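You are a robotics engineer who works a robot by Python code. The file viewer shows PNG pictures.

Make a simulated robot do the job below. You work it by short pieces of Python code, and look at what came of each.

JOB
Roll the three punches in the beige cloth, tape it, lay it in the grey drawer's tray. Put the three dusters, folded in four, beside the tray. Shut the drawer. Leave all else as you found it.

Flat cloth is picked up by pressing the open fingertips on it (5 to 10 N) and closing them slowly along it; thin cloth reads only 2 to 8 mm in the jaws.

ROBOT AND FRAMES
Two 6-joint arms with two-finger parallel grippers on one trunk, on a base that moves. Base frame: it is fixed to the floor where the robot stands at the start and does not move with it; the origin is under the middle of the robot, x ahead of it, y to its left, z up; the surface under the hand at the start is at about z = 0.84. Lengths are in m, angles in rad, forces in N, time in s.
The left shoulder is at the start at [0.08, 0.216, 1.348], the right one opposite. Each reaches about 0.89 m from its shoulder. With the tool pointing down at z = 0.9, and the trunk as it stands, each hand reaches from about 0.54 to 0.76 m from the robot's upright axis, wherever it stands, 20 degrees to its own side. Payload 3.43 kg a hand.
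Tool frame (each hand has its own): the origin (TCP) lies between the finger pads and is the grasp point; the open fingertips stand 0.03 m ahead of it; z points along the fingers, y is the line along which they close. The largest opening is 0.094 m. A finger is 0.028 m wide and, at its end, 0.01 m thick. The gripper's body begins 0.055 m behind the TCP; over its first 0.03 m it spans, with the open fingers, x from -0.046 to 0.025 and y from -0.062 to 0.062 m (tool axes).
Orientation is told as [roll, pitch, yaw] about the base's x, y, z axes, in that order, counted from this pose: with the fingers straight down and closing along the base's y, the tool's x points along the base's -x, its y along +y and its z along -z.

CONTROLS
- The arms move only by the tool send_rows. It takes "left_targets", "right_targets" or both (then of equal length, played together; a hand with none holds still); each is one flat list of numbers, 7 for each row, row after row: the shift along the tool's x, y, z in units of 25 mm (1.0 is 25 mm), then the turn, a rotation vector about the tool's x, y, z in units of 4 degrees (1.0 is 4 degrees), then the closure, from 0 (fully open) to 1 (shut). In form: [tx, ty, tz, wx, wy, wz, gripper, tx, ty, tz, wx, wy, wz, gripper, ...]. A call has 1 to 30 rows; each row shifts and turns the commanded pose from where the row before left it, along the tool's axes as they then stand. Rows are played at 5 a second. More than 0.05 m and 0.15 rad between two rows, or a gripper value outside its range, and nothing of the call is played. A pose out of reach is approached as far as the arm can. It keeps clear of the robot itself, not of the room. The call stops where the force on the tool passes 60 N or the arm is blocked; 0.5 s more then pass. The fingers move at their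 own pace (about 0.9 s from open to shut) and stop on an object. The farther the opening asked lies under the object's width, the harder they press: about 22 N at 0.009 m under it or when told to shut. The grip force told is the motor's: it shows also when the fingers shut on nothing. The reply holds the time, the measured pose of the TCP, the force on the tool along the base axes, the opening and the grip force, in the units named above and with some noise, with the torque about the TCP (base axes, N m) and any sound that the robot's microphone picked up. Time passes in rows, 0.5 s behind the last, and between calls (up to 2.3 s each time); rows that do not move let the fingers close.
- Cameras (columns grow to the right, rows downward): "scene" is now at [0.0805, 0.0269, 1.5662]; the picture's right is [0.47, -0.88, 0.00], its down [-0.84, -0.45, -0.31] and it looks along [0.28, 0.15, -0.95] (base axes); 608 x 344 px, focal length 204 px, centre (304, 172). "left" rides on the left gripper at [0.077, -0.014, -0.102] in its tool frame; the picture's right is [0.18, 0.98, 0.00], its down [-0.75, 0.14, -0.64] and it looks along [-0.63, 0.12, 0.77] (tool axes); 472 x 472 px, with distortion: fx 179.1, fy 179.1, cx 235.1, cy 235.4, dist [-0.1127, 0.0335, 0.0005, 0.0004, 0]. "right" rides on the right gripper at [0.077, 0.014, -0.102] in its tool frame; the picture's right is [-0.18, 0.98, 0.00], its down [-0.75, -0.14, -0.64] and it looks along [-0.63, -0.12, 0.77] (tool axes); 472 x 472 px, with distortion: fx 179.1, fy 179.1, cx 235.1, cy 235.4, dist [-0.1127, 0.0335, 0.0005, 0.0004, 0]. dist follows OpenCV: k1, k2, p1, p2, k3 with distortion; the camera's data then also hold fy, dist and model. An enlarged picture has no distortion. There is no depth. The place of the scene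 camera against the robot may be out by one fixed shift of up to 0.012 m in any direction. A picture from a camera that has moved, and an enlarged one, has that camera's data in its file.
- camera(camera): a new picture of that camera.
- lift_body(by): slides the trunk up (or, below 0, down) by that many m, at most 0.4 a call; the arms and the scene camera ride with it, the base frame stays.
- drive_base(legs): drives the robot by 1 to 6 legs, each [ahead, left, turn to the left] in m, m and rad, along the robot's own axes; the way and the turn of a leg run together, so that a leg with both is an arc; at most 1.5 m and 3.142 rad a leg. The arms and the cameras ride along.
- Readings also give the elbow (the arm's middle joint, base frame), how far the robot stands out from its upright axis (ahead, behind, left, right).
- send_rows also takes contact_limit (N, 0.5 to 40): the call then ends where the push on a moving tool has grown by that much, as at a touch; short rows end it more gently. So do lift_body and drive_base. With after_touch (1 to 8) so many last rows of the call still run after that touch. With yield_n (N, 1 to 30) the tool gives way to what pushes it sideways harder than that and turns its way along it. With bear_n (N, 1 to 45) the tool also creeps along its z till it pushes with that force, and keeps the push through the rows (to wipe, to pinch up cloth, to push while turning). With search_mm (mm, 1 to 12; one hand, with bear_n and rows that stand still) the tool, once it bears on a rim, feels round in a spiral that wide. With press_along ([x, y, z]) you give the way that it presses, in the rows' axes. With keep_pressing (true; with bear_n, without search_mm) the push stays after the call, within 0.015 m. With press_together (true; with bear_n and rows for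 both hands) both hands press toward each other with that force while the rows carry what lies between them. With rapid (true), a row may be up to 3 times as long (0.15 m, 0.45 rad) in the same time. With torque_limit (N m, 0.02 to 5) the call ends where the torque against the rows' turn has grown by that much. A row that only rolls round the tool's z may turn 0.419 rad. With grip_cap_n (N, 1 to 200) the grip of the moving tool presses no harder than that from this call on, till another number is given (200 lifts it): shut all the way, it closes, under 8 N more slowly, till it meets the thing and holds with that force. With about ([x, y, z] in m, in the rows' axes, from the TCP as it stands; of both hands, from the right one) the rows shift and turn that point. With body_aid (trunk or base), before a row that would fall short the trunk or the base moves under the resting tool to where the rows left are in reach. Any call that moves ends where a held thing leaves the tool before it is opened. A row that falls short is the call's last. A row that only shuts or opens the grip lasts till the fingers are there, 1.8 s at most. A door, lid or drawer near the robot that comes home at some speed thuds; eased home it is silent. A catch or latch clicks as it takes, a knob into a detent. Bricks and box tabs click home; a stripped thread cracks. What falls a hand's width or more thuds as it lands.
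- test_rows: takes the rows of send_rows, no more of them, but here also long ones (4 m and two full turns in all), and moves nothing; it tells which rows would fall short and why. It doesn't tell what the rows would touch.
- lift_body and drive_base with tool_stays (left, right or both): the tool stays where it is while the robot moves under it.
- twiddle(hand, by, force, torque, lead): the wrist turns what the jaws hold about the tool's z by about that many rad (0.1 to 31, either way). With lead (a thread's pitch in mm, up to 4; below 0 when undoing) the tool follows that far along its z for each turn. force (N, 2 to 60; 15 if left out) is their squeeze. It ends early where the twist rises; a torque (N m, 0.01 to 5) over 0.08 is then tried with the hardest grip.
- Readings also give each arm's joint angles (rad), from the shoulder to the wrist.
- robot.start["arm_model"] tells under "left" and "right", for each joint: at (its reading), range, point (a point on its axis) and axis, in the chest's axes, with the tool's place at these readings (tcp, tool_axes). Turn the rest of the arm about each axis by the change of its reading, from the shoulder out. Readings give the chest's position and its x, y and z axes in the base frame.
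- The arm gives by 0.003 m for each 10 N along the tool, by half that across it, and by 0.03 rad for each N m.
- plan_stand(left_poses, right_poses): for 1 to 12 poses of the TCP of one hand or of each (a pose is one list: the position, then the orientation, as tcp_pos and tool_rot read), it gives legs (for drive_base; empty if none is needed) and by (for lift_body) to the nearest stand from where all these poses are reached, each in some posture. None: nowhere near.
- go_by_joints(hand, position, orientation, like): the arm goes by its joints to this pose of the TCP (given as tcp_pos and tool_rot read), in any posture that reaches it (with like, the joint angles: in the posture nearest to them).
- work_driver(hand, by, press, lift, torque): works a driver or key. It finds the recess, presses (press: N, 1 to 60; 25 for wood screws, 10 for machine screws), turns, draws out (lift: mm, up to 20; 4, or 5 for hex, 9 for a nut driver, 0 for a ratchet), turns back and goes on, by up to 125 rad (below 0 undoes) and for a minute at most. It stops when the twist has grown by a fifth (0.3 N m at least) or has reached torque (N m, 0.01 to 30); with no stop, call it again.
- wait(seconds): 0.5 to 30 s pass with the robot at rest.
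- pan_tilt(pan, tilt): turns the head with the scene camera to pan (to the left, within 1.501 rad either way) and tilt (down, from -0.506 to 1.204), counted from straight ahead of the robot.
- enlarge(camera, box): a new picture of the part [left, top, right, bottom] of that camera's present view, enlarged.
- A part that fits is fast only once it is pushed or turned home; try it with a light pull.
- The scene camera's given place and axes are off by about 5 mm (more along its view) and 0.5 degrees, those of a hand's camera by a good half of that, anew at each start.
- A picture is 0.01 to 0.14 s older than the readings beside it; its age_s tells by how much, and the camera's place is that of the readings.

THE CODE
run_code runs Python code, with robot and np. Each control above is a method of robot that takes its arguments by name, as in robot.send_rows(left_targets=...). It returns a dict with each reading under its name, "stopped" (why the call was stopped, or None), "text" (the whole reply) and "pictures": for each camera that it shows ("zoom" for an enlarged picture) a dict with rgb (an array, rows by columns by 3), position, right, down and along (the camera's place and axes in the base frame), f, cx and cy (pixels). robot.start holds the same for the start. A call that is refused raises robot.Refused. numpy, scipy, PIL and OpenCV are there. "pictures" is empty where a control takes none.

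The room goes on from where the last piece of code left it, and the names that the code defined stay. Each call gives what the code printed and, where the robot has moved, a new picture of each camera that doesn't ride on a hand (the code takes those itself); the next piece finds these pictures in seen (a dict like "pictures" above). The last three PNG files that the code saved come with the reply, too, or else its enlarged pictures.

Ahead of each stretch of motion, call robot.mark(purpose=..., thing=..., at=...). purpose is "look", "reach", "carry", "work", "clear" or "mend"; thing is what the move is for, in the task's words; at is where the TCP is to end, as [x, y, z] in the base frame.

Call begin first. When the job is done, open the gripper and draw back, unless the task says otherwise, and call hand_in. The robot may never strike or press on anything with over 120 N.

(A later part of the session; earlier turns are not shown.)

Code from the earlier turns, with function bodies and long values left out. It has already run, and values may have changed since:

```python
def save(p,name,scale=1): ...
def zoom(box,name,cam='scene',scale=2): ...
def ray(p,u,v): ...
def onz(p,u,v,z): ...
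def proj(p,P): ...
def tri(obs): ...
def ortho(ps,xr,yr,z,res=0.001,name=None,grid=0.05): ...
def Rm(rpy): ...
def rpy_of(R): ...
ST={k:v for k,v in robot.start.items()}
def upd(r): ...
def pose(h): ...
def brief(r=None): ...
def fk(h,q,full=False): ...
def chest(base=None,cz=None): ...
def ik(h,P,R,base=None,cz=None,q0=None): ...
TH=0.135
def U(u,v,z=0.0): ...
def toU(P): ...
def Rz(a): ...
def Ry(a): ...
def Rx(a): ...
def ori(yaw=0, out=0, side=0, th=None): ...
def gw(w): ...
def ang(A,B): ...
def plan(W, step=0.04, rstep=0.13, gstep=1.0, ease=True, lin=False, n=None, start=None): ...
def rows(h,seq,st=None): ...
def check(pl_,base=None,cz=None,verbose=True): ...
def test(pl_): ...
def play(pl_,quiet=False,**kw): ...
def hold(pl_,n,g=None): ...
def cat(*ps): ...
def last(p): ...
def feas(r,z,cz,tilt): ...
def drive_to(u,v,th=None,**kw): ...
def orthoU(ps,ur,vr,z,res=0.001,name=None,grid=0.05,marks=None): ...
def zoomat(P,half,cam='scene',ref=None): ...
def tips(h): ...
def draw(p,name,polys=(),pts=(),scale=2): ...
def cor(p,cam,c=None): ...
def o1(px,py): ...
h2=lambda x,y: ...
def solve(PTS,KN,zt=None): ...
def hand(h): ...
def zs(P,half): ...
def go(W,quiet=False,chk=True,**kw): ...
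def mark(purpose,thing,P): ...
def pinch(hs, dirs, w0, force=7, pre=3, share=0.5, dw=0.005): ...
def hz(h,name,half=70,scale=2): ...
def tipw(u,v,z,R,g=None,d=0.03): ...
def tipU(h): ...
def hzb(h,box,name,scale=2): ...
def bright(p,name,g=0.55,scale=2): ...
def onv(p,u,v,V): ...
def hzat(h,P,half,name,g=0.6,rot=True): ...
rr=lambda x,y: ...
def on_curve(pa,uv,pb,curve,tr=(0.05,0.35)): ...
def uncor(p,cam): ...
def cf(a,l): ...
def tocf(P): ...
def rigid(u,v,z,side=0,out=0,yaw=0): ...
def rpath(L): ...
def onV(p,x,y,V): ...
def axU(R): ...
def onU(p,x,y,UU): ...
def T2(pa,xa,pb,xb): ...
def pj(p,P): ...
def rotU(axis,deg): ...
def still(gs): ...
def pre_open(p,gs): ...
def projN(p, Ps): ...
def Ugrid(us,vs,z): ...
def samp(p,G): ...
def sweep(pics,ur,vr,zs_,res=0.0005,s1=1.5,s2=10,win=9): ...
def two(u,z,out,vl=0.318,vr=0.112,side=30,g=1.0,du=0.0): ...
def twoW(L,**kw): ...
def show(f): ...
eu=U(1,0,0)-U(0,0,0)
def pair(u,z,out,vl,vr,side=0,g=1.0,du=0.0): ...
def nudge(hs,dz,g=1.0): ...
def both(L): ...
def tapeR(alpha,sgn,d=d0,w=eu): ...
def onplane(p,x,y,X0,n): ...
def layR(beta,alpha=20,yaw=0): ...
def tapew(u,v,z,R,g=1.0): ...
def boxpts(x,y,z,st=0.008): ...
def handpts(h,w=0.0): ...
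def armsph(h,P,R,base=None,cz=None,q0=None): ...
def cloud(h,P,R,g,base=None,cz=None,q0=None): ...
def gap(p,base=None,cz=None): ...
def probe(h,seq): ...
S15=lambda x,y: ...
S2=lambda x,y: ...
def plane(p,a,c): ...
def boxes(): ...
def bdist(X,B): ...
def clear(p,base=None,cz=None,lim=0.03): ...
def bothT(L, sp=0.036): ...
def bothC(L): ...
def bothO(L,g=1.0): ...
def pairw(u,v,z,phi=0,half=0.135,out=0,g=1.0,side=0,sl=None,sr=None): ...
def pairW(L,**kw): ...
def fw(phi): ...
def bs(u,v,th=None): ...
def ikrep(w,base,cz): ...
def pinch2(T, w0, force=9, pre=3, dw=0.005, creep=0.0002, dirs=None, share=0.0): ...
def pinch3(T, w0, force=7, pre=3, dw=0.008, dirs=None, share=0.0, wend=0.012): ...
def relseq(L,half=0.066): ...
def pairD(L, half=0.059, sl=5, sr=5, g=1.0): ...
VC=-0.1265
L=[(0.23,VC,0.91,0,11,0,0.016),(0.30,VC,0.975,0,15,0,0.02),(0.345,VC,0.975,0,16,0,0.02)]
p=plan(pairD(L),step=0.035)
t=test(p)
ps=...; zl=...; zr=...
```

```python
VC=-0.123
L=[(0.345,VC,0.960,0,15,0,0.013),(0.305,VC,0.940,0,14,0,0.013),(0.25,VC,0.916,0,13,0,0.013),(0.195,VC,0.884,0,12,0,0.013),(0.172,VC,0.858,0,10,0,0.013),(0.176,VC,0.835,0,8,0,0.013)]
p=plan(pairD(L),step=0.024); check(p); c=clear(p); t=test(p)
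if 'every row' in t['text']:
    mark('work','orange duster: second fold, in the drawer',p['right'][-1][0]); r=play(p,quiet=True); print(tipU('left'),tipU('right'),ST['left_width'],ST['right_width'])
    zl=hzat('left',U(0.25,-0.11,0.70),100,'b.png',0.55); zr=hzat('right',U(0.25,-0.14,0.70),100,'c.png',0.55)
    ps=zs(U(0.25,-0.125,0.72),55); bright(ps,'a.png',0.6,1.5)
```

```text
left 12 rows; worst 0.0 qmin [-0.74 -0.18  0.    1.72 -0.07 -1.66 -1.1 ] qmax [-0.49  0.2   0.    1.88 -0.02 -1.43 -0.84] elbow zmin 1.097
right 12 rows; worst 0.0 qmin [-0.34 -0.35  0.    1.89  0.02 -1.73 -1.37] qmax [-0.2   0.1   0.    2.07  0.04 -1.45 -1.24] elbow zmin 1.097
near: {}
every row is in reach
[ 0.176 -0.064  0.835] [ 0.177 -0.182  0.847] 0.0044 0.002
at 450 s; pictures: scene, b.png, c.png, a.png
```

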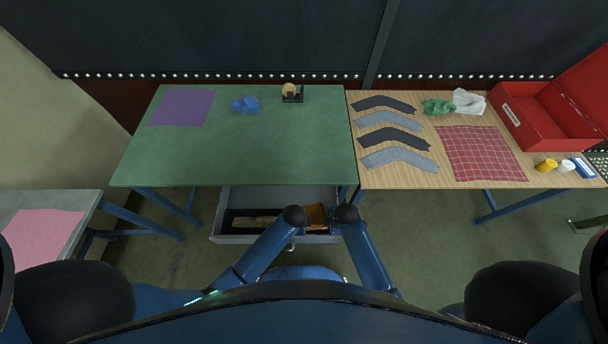

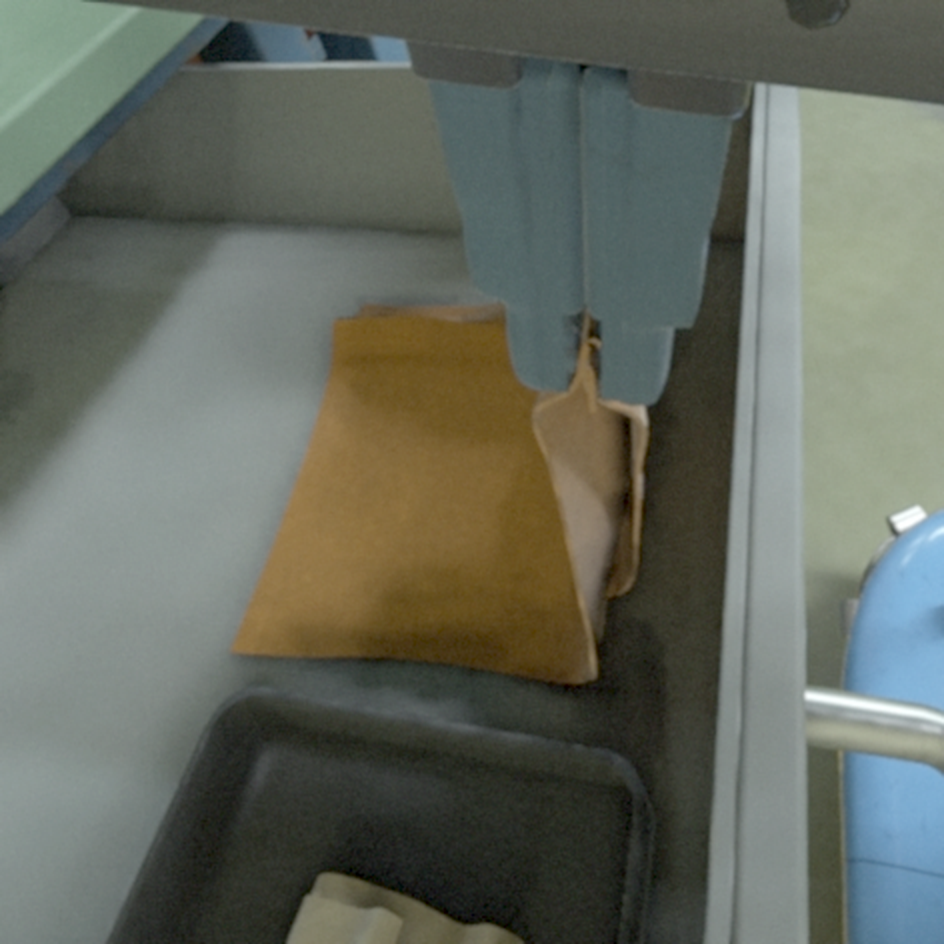

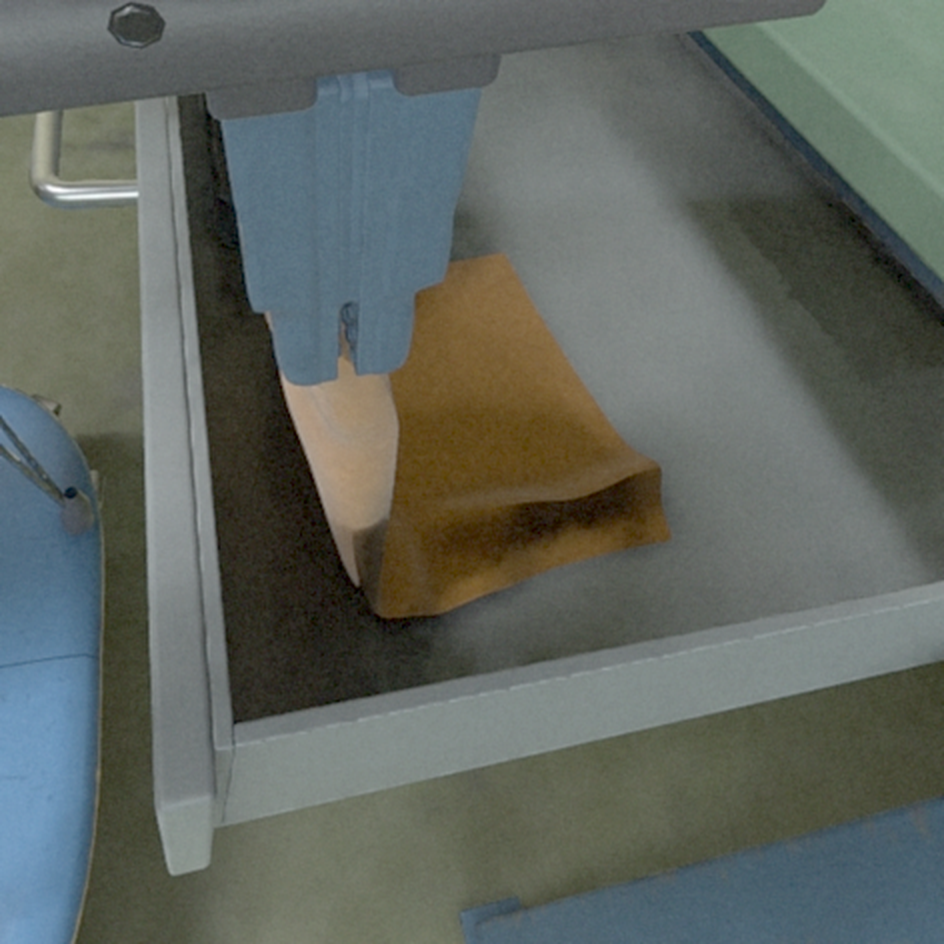

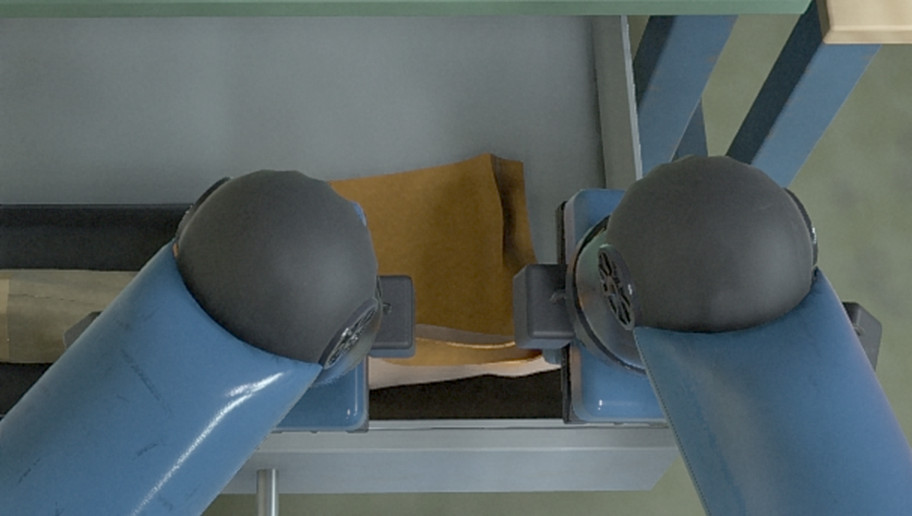

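```python
A_l=toU(onz(zl,*rr(232,652),0.686)); A_r=toU(onz(zr,*rr(668,540),0.685)); print(A_l.round(3),A_r.round(3))
X,e=tri([(zr,*rr(660,465)),(ps,*S15(491,153))]); print('gusset top',toU(X).round(3),e)
print('left edge near',toU(onz(zl,*rr(590,680),0.69)).round(3),toU(onz(zl,*rr(620,595),0.69)).round(3),'right near',toU(onz(zr,*rr(390,617),0.688)).round(3))
```

```text
[ 0.316 -0.032  0.686] [ 0.329 -0.182  0.685]
gusset top [ 0.329 -0.161  0.704] [0.001041232369991477, 0.0010412323699914745]
left edge near [ 0.193 -0.041  0.69 ] [ 0.188 -0.067  0.69 ] right near [ 0.213 -0.193  0.688]
at 450 s; pictures: none, as the robot has not moved
```

```python
L=[(0.186,-0.122,0.810,0,8,0.003,0.013),(0.218,-0.118,0.788,0,9,0.009,0.011),(0.255,-0.114,0.755,0,11,0.017,0.008),(0.277,-0.112,0.722,0,14,0.023,0.005),(0.283,-0.111,0.703,0,16,0.025,0.003)]
p=plan(pairD(L),step=0.022); check(p); c=clear(p); t=test(p)
if 'every row' in t['text'] and all(v[0]>0.004 for v in c.values()):
    r=play(p); print(tipU('left'),tipU('right'))
    zl=hzat('left',U(0.26,-0.07,0.69),130,'b.png',0.55); zr=hzat('right',U(0.27,-0.16,0.69),130,'c.png',0.55)
    ps=zs(U(0.25,-0.115,0.70),45); bright(ps,'a.png',0.6,1.5)
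```

```text
left 10 rows; worst 0.0 qmin [-0.7  -0.14  0.    0.94 -0.09 -1.39 -1.01] qmax [-0.55  0.15  0.    1.69 -0.02 -0.8  -0.87] elbow zmin 1.097
right 10 rows; worst 0.0 qmin [-0.31 -0.3   0.    1.02  0.02 -1.41 -1.34] qmax [-0.26  0.09  0.    1.87  0.04 -0.82 -1.26] elbow zmin 1.097
near: {('left', 'front'): (0.0243, 1), ('left', 'trayF'): (0.0154, 9), ('left', 'trayR'): (0.0135, 9), ('left', 'floor'): (0.0151, 9), ('right', 'table'): (0.0215, 9), ('right', 'rwall'): (0.0253, 9), ('right', 'floor'): (0.0181, 9)}
every row is in reach
t=452.0 stop=None base=[-0.1544, -0.0841, 0.136] chestz=1.4611
 left: p=[0.2784, -0.0115, 0.7316] rot=[0.278, -0.087, -1.461] F=[2.9, 0.6, 0.3] w=0.0044 g=21.8 q=[-0.534, 0.143, 0.0, 0.946, -0.084, -0.808, -1.0]
 right: p=[0.3195, -0.1299, 0.7358] rot=[-0.277, -0.084, 1.728] F=[-4.2, 0.9, 2.3] w=0.002 g=22.0 q=[-0.274, 0.096, 0.0, 1.023, 0.014, -0.831, -1.316]
  | left joints allow a turn about the tool's z of: [1.92, -4.014]
  | right joints allow a turn about the tool's z of: [4.189, -1.571]
[ 0.282 -0.052  0.703] [ 0.307 -0.169  0.707]
at 452 s; pictures: scene, b.png, c.png, a.png
```

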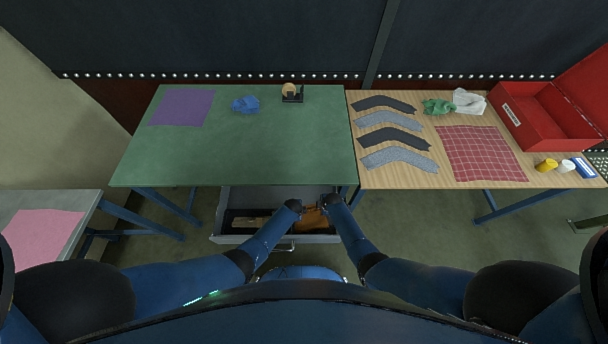

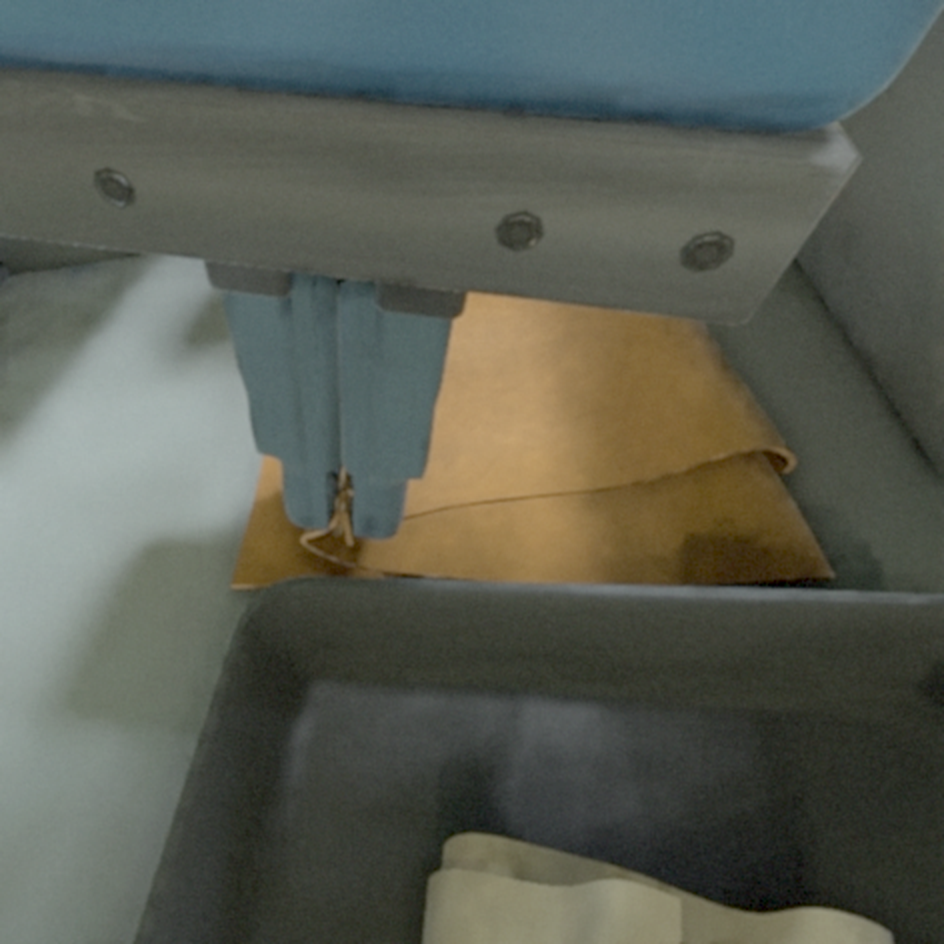

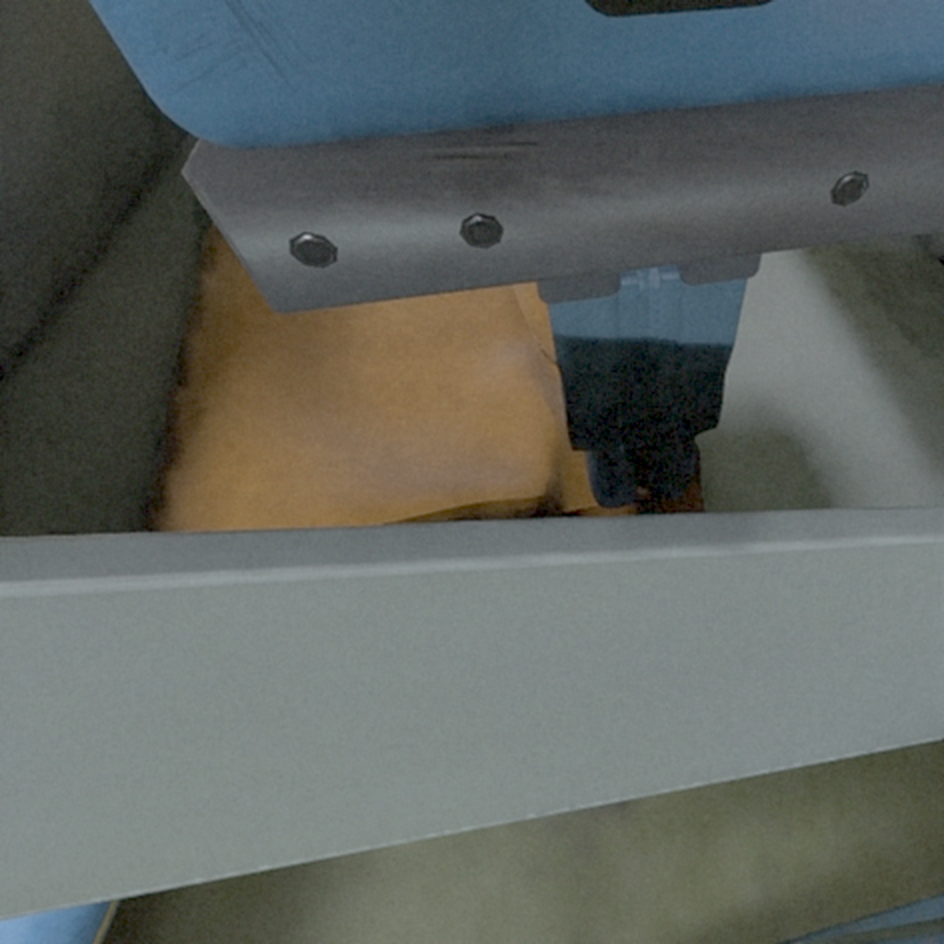

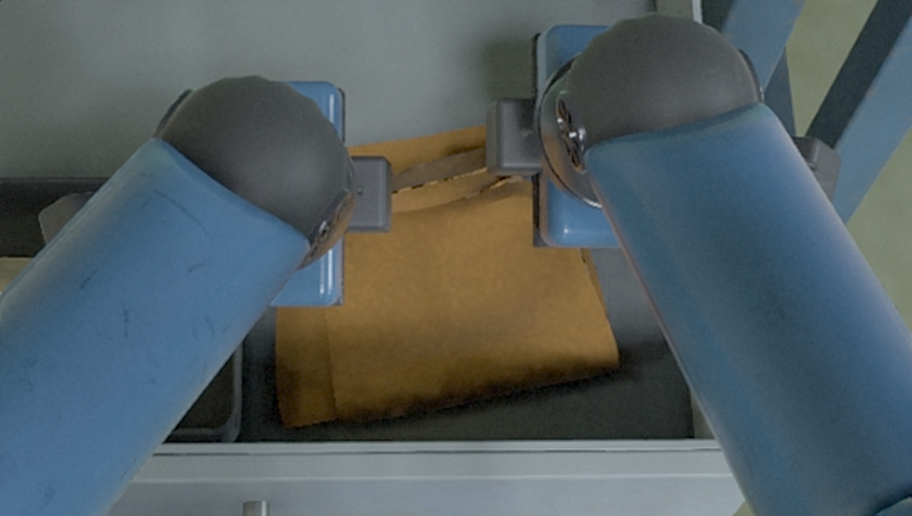

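```python
g1=gw(0.014)
W0=pairD([(0.284,-0.111,0.7025,0,17,0.024,0.003)],g=g1)
W1=pairD([(0.300,-0.111,0.700,0,20,0.018,0.005),(0.322,-0.111,0.700,0,24,0.008,0.006),(0.327,-0.111,0.712,0,25,0.006,0.003),(0.295,-0.111,0.775,0,20,0,0),(0.275,-0.105,0.86,0,12,0,0,{'half':0.085})],g=g1)
p=cat(W0,plan(W1,step=0.02,start=last(W0))); check(p); c=clear(p); t=test(p)
if 'every row' in t['text'] and all(v[0]>0.004 for v in c.values()):
    mark('clear','orange duster',p['right'][-1][0]); r=play(p,quiet=True); print(tipU('left'),tipU('right'),r['stopped'])
    zl=hzat('left',U(0.25,-0.11,0.69),75,'b.png',0.55); zr=hzat('right',U(0.25,-0.12,0.69),75,'c.png',0.55)
    ps=zs(U(0.25,-0.115,0.70),45); bright(ps,'a.png',0.6,1.5)
```

```text
left 13 rows; worst 0.0 qmin [-0.55 -0.03  0.    0.8  -0.23 -1.43 -1.12] qmax [-0.46  0.21  0.    1.69 -0.01 -0.63 -0.9 ] elbow zmin 1.098
right 13 rows; worst 0.0 qmin [-0.28 -0.11  0.    0.99 -0.04 -1.44 -1.37] qmax [-0.21  0.09  0.    1.77  0.04 -0.67 -1.29] elbow zmin 1.097
near: {('left', 'floor'): (0.0081, 2), ('left', 'trayF'): (0.0141, 2), ('left', 'trayR'): (0.0125, 2), ('left', 'table'): (0.0166, 3), ('right', 'table'): (0.0106, 3), ('right', 'rwall'): (0.0173, 2), ('right', 'floor'): (0.0139, 2)}
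every row is in reach
[ 0.276 -0.021  0.859] [ 0.275 -0.19   0.859] None
at 456 s; pictures: scene, b.png, c.png, a.png
```

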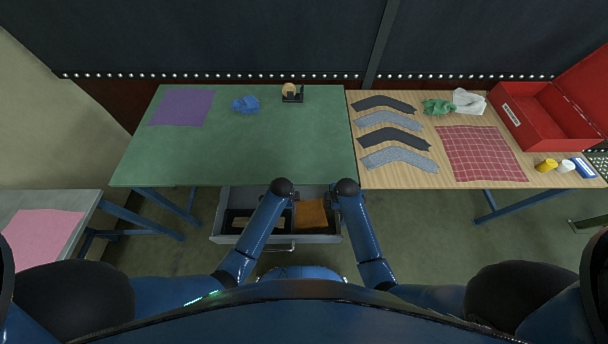

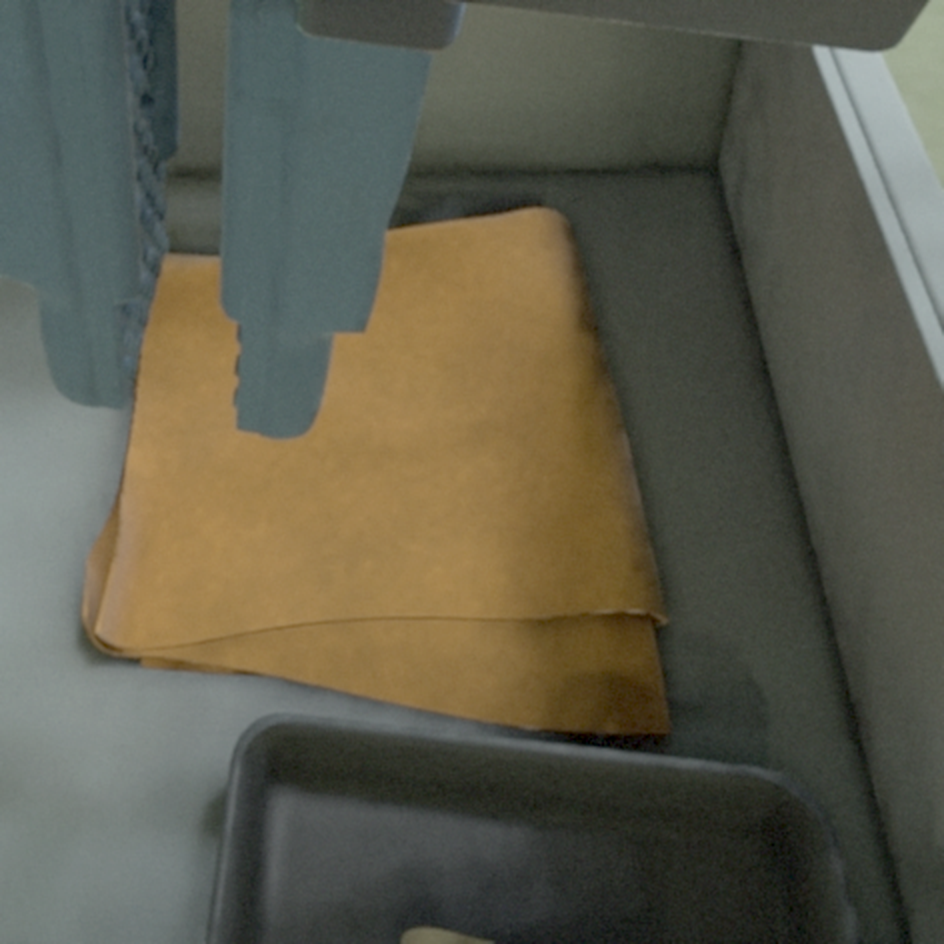

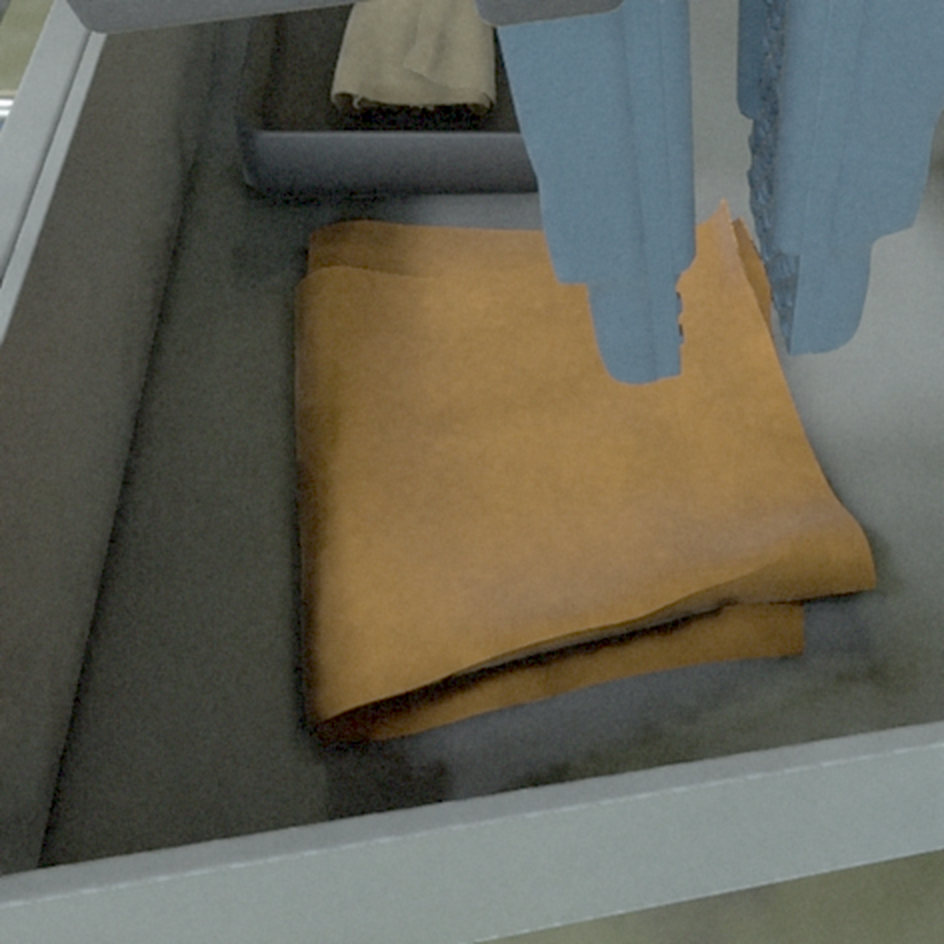

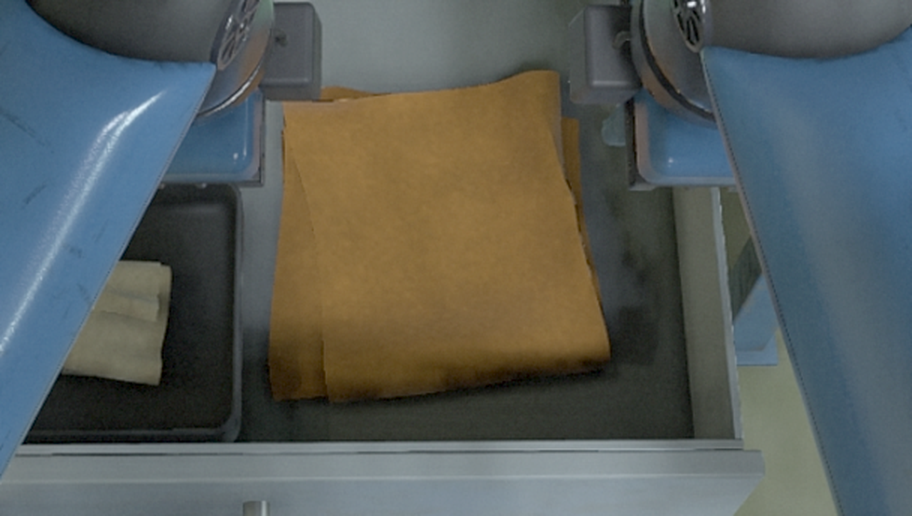

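```python
def drive_via(pts,**kw):
    b=ST['robot x, y, heading']; cur=np.array([b[0],b[1],0]); th=b[2]; legs=[]
    for i,(u,v) in enumerate(pts):
        T=U(u,v); dth=TH-th; d=Rz(th).T@(T-cur); d=Rz(-dth/2)@d
        legs.append([float(d[0]),float(d[1]),float(dth)]); cur=T; th=TH
    return upd(robot.drive_base(legs=legs,**kw))
def baseU(): return toU([*ST['robot x, y, heading'][:2],0])[:2].round(4)
b=baseU(); du,dv=0.145-b[0],0.515-b[1]; g4=gw(0.04)
W=pairW([(0.30,-0.07,0.895,0,0.10,8,g4,3),(0.70-du,0.625-dv,0.895,0,0.132,0,g4)])
p=plan(W,step=0.045); check(p); c=clear(p); t=test(p)
if 'every row' in t['text']:
    mark('reach','purple duster',U(0.72,0.492,0.88)); play(p,quiet=True)
    r=drive_via([(0.0,0.42),(0.145,0.515)]); brief(r); print(tipU('left'),tipU('right'),baseU())
    ps=zs(U(0.80,0.52,0.84),90); save(ps,'a.png',1.5)
    pl_=hand('left'); pr_=hand('right')
    orthoU([pl_],(0.66,1.06),(0.58,0.82),0.841,0.0005,'b.png',0.05); orthoU([pr_],(0.66,1.06),(0.42,0.66),0.841,0.0005,'c.png',0.05)
```

```text
left 7 rows; worst 0.0 qmin [-0.41 -0.01  0.    1.34 -0.01 -1.69 -1.63] qmax [ 0.05  0.34  0.    1.74  0.02 -1.51 -1.17] elbow zmin 1.099
right 7 rows; worst 0.0 qmin [-0.39 -0.07  0.    1.15 -0.   -1.66 -1.35] qmax [-0.23  0.46  0.    1.78  0.03 -1.51 -1.18] elbow zmin 1.097
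near: {}
every row is in reach
t=462.7 stop=None base=[0.0727, 0.528, 0.132] chestz=1.4611
 left: p=[0.5926, 0.8512, 0.9237] rot=[-0.002, -0.002, -1.431] F=[1.5, 2.1, -0.6] w=0.0396 g=0.0 q=[0.065, 0.342, 0.0, 1.339, 0.0, -1.681, -1.632]
 right: p=[0.6304, 0.5901, 0.9232] rot=[0.002, 0.002, 1.712] F=[-2.1, -0.8, 0.7] w=0.04 g=0.0 q=[-0.394, 0.471, 0.0, 1.134, -0.002, -1.606, -1.182]
[0.702 0.764 0.894] [0.704 0.5   0.893] [0.143 0.513]
at 463 s; pictures: scene, a.png, b.png, c.png
```

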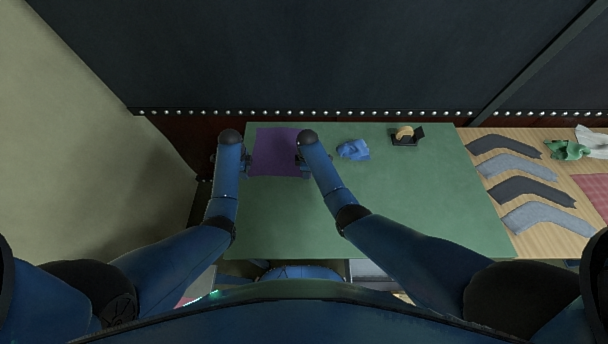

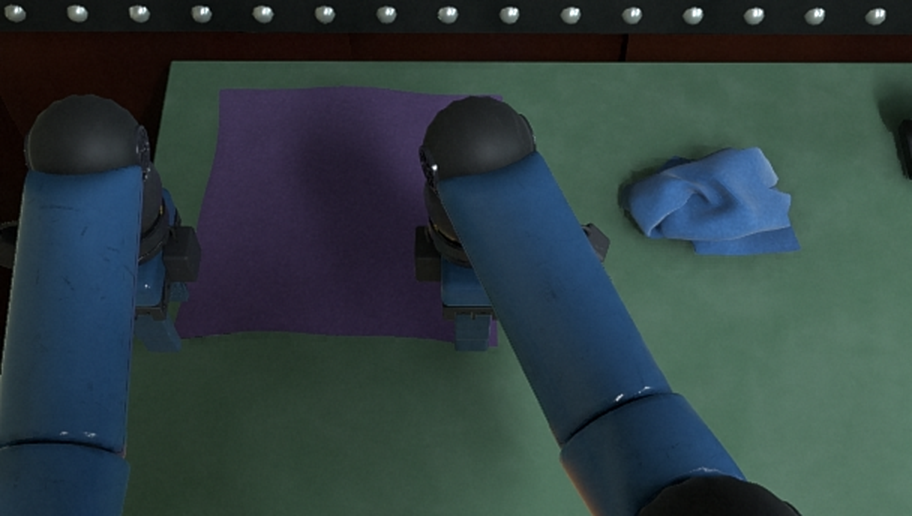

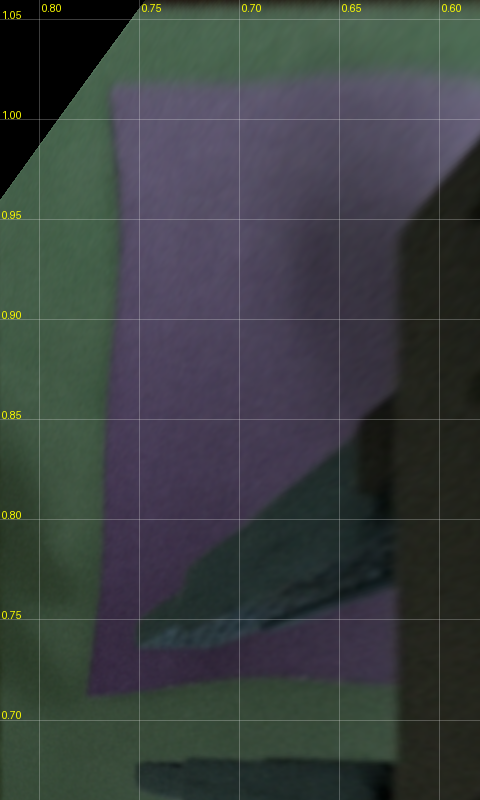

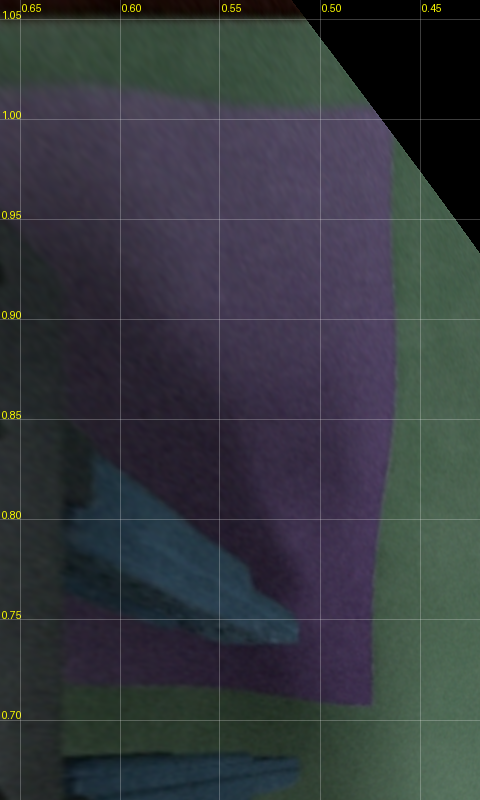

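```python
BS1=zs(U(0.88,0.26,0.85),24); bright(BS1,'a.png',0.8,1.5)
w1=0.036; g4=gw(w1); RLv=ori(-90,0.3,0); RRv=ori(90,0.3,0)
p=plan({'left':[tipw(0.726,0.759,0.856,RLv,g4),tipw(0.727,0.759,0.8438,RLv,g4)],'right':[tipw(0.720,0.491,0.856,RRv,g4),tipw(0.721,0.491,0.8438,RRv,g4)]},step=0.02)
check(p); t=test(p)
if 'every row' in t['text']:
    play(p,quiet=True); print(tipU('left'),tipU('right'))
    r=pinch(['left','right'],[eu,eu],w0=w1,force=8,pre=3,dw=0.004); print(tipU('left'),tipU('right'))
    zl=hzat('left',U(*tipU('left')),70,'b.png',0.55); zr=hzat('right',U(*tipU('right')),70,'c.png',0.55)
```

```text
left 4 rows; worst 0.0 qmin [ 0.06  0.38  0.    1.    0.   -1.63 -1.64] qmax [ 0.07  0.45  0.    1.25  0.   -1.45 -1.63] elbow zmin 1.139
right 4 rows; worst 0.0 qmin [-0.39  0.51  0.    0.79 -0.   -1.55 -1.2 ] qmax [-0.37  0.58  0.    1.04 -0.   -1.36 -1.19] elbow zmin 1.163
every row is in reach
[0.726 0.758 0.845] [0.72  0.49  0.845]
t=467.8 stop=None base=[0.0731, 0.5278, 0.132] chestz=1.4611
 left: p=[0.6331, 0.851, 0.8718] rot=[0.012, 0.0, -1.436] F=[-0.5, 0.3, 6.0] w=0.0032 g=4.0 q=[0.051, 0.508, 0.0, 0.906, 0.0, -1.401, -1.625]
 right: p=[0.6626, 0.5866, 0.8714] rot=[-0.012, -0.002, 1.709] F=[-2.9, -0.7, 6.8] w=0.002 g=21.8 q=[-0.36, 0.639, 0.0, 0.674, -0.002, -1.302, -1.211]
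  | left joints allow a turn about the tool's z of: [1.396, -4.538]
  | right joints allow a turn about the tool's z of: [4.189, -1.745]
[0.742 0.758 0.842] [0.736 0.492 0.841]
at 468 s; pictures: scene, a.png, b.png, c.png
```

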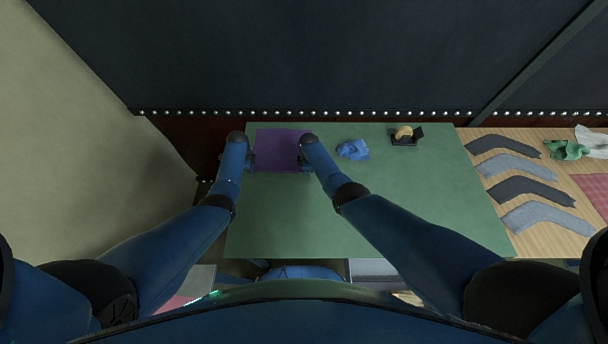

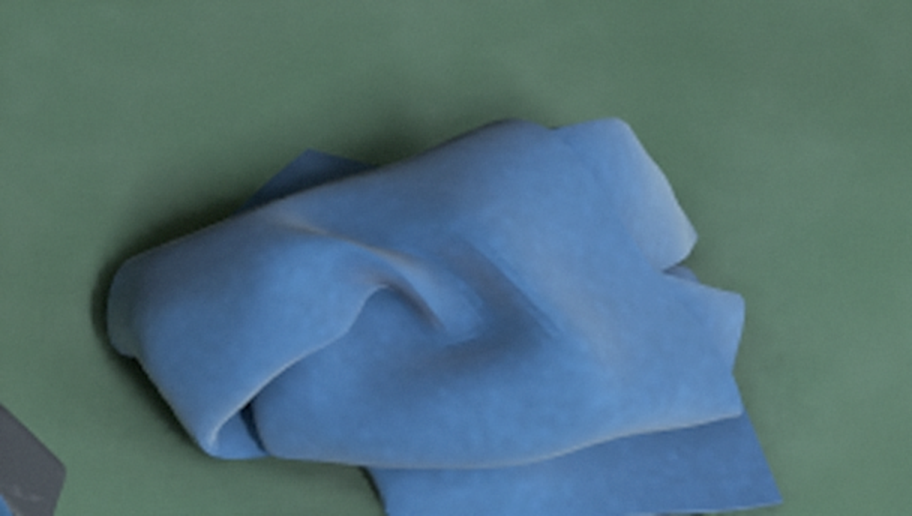

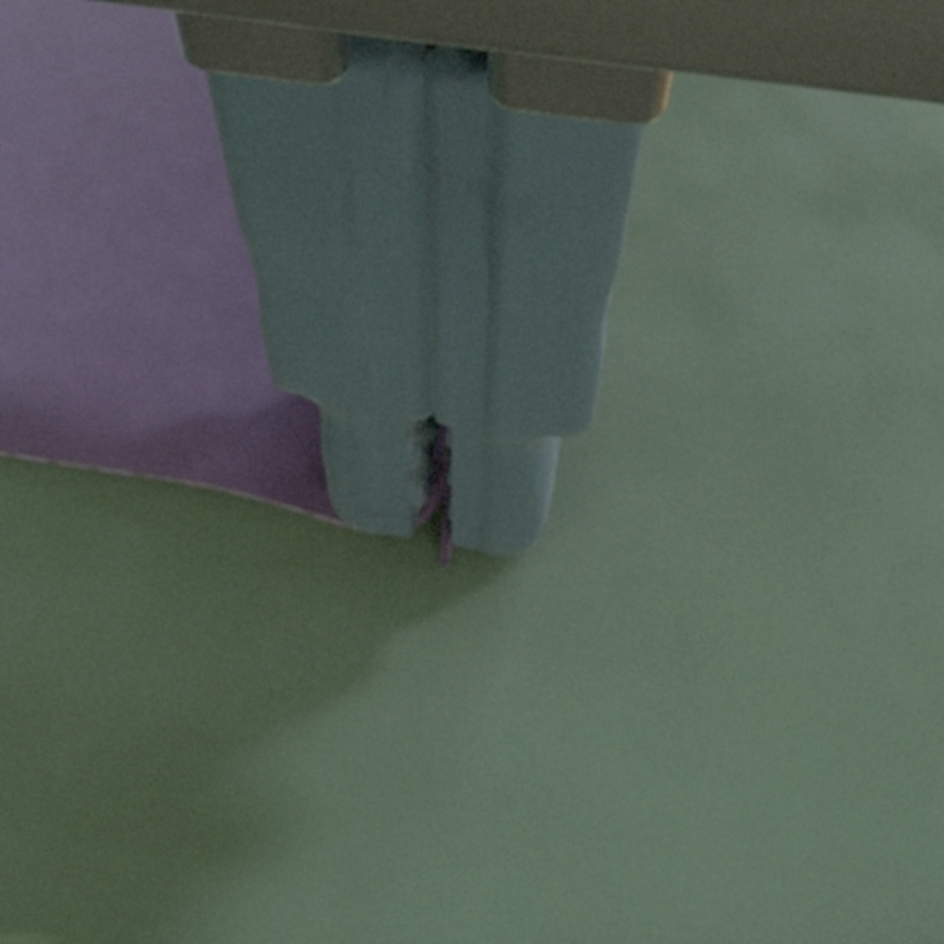

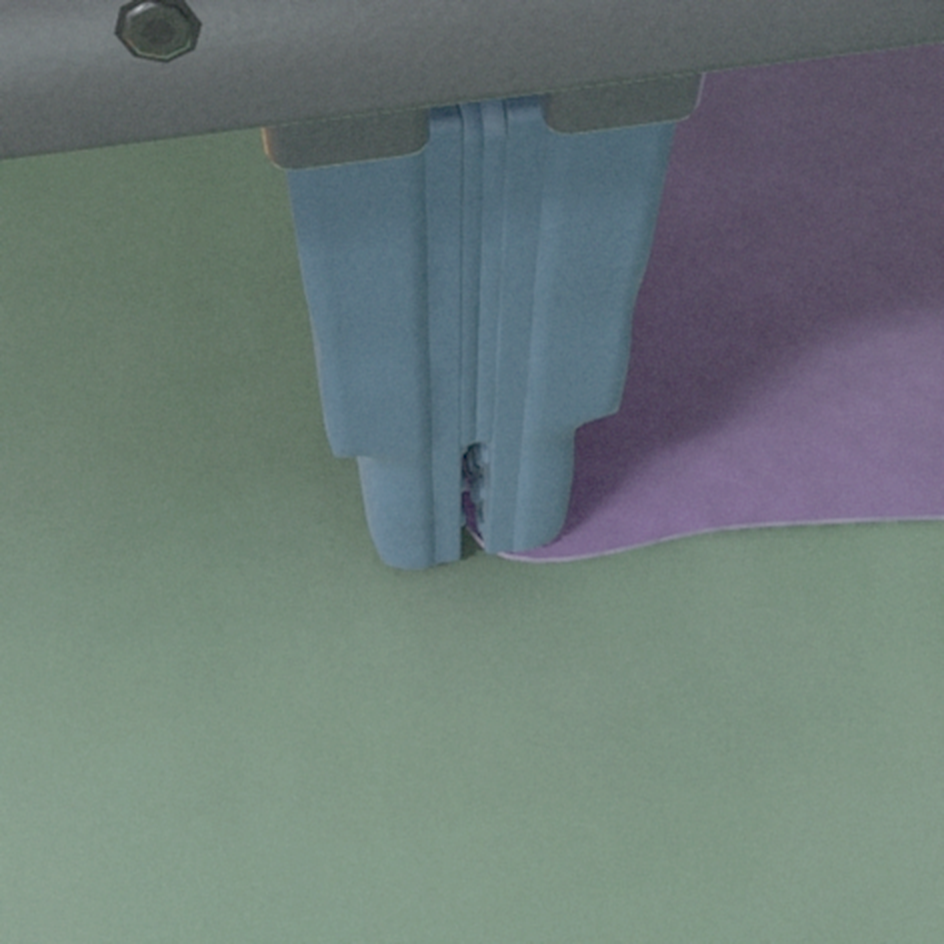

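```python
import inspect
print(brief())
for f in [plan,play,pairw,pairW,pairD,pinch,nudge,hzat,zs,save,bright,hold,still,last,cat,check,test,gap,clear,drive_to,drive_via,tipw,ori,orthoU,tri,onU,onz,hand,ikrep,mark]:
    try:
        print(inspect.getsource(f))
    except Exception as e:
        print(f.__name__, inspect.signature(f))
```

```text
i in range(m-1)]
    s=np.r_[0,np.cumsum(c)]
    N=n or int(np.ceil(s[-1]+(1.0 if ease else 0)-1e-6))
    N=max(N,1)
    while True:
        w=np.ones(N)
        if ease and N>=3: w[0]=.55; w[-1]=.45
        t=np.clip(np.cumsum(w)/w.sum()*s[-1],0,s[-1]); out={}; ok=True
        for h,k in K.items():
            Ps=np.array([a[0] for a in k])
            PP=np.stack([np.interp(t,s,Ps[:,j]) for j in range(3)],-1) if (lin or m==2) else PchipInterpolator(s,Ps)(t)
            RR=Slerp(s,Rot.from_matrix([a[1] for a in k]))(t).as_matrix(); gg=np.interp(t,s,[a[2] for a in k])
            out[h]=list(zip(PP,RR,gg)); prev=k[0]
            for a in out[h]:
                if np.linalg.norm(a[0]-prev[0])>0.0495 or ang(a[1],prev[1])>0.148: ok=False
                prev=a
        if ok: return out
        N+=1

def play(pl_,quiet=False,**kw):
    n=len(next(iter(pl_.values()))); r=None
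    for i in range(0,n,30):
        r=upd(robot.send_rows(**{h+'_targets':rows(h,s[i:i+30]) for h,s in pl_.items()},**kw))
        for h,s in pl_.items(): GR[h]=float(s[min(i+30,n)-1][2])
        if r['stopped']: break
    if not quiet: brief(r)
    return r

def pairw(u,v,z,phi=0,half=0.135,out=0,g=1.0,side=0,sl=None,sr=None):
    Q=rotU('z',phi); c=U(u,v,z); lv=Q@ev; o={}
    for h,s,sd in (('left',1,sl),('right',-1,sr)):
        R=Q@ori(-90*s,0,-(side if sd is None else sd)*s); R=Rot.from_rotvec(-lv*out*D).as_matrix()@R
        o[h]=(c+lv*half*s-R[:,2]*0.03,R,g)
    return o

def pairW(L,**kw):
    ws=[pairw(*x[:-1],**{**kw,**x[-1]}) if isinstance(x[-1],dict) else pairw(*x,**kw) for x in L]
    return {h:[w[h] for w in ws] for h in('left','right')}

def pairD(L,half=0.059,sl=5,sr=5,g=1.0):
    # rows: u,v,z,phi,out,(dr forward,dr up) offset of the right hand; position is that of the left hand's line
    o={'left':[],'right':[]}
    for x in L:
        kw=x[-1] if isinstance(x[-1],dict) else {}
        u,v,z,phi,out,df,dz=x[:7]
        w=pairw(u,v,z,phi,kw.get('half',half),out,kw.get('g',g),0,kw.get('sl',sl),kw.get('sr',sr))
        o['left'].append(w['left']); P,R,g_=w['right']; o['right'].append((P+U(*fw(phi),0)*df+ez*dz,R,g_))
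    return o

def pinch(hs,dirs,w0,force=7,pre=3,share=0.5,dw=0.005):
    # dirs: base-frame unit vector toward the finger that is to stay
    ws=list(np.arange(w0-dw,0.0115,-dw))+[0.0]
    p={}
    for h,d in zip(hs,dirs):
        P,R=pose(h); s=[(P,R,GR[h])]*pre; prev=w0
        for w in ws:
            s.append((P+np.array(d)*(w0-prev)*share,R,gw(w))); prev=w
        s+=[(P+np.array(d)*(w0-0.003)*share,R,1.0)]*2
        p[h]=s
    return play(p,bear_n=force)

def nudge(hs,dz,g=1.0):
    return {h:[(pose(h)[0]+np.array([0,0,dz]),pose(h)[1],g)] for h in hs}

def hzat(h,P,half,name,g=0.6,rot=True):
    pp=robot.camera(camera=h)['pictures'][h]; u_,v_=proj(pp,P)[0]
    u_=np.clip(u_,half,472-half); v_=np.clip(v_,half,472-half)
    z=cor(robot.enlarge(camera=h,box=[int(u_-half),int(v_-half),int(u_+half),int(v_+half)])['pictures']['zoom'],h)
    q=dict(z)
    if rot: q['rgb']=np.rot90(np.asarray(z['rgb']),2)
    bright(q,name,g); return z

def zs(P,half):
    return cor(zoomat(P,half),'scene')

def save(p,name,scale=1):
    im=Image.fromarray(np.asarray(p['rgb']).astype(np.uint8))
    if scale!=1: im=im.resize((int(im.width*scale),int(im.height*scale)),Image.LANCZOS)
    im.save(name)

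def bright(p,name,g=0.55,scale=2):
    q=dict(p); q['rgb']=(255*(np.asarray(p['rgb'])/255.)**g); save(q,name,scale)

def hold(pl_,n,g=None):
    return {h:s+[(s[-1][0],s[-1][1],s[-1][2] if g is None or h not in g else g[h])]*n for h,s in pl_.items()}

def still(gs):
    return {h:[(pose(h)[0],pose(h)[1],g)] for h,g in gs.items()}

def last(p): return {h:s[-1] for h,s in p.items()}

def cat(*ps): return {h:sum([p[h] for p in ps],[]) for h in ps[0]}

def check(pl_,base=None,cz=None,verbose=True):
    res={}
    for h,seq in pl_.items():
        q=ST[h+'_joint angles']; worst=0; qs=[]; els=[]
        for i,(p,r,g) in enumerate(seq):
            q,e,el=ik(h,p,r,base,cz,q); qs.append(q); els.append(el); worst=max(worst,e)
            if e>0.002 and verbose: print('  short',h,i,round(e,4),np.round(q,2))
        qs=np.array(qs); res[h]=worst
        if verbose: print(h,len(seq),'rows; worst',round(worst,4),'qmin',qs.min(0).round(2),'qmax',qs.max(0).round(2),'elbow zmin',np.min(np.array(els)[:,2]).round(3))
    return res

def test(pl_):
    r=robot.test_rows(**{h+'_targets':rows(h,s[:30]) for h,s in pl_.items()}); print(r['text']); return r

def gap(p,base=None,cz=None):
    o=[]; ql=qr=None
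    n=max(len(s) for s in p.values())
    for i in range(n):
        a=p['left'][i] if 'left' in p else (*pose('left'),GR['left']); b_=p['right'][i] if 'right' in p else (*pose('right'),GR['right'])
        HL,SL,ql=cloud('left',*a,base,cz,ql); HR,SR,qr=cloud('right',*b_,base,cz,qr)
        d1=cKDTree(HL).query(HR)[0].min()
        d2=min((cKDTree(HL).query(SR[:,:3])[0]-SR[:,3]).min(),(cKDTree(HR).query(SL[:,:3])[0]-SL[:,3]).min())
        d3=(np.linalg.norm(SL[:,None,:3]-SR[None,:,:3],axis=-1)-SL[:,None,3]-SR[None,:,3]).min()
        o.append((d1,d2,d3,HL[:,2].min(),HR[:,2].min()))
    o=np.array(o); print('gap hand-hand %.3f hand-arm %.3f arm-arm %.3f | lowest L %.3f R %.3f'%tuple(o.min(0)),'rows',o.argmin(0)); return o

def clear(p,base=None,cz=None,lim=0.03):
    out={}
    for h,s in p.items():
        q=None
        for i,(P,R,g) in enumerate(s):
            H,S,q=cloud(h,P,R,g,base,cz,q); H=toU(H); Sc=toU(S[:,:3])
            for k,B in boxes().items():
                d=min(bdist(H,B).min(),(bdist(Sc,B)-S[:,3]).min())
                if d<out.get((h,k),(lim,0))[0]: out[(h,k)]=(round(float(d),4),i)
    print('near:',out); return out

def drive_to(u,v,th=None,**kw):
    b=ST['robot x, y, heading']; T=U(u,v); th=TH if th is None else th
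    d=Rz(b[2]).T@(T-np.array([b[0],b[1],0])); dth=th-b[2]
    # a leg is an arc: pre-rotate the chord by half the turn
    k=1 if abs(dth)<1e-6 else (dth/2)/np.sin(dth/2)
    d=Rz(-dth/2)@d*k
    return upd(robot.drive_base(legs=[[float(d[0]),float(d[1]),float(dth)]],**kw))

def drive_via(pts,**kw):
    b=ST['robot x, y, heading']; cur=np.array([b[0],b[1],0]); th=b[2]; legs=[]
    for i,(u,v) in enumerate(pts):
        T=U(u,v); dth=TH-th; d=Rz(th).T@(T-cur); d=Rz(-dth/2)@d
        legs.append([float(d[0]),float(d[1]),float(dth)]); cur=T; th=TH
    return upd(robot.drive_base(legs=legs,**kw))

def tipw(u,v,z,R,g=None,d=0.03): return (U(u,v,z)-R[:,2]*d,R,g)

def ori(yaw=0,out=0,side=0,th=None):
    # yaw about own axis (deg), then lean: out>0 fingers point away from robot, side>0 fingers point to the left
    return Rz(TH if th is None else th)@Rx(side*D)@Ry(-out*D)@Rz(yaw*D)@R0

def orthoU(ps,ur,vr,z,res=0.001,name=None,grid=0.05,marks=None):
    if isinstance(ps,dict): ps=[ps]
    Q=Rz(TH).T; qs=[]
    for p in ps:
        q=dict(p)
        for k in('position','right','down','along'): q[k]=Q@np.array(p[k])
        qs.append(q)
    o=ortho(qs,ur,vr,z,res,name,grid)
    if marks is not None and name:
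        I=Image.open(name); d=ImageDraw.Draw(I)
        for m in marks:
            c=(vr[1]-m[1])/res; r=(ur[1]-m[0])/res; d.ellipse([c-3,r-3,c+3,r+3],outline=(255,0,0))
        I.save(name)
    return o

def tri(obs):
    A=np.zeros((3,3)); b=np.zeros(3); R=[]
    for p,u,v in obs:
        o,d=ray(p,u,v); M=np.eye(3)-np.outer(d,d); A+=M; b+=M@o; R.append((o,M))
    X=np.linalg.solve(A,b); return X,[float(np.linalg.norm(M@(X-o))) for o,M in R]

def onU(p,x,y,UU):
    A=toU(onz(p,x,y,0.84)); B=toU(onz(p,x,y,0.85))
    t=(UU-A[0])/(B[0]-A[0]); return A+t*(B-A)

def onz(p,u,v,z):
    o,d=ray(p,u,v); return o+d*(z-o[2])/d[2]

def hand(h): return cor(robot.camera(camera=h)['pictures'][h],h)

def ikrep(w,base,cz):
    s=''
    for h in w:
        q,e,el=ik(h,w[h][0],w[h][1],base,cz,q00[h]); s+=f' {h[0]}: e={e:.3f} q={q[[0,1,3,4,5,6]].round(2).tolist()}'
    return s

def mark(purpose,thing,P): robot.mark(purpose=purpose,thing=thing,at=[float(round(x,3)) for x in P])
at 468 s; pictures: none, as the robot has not moved
```

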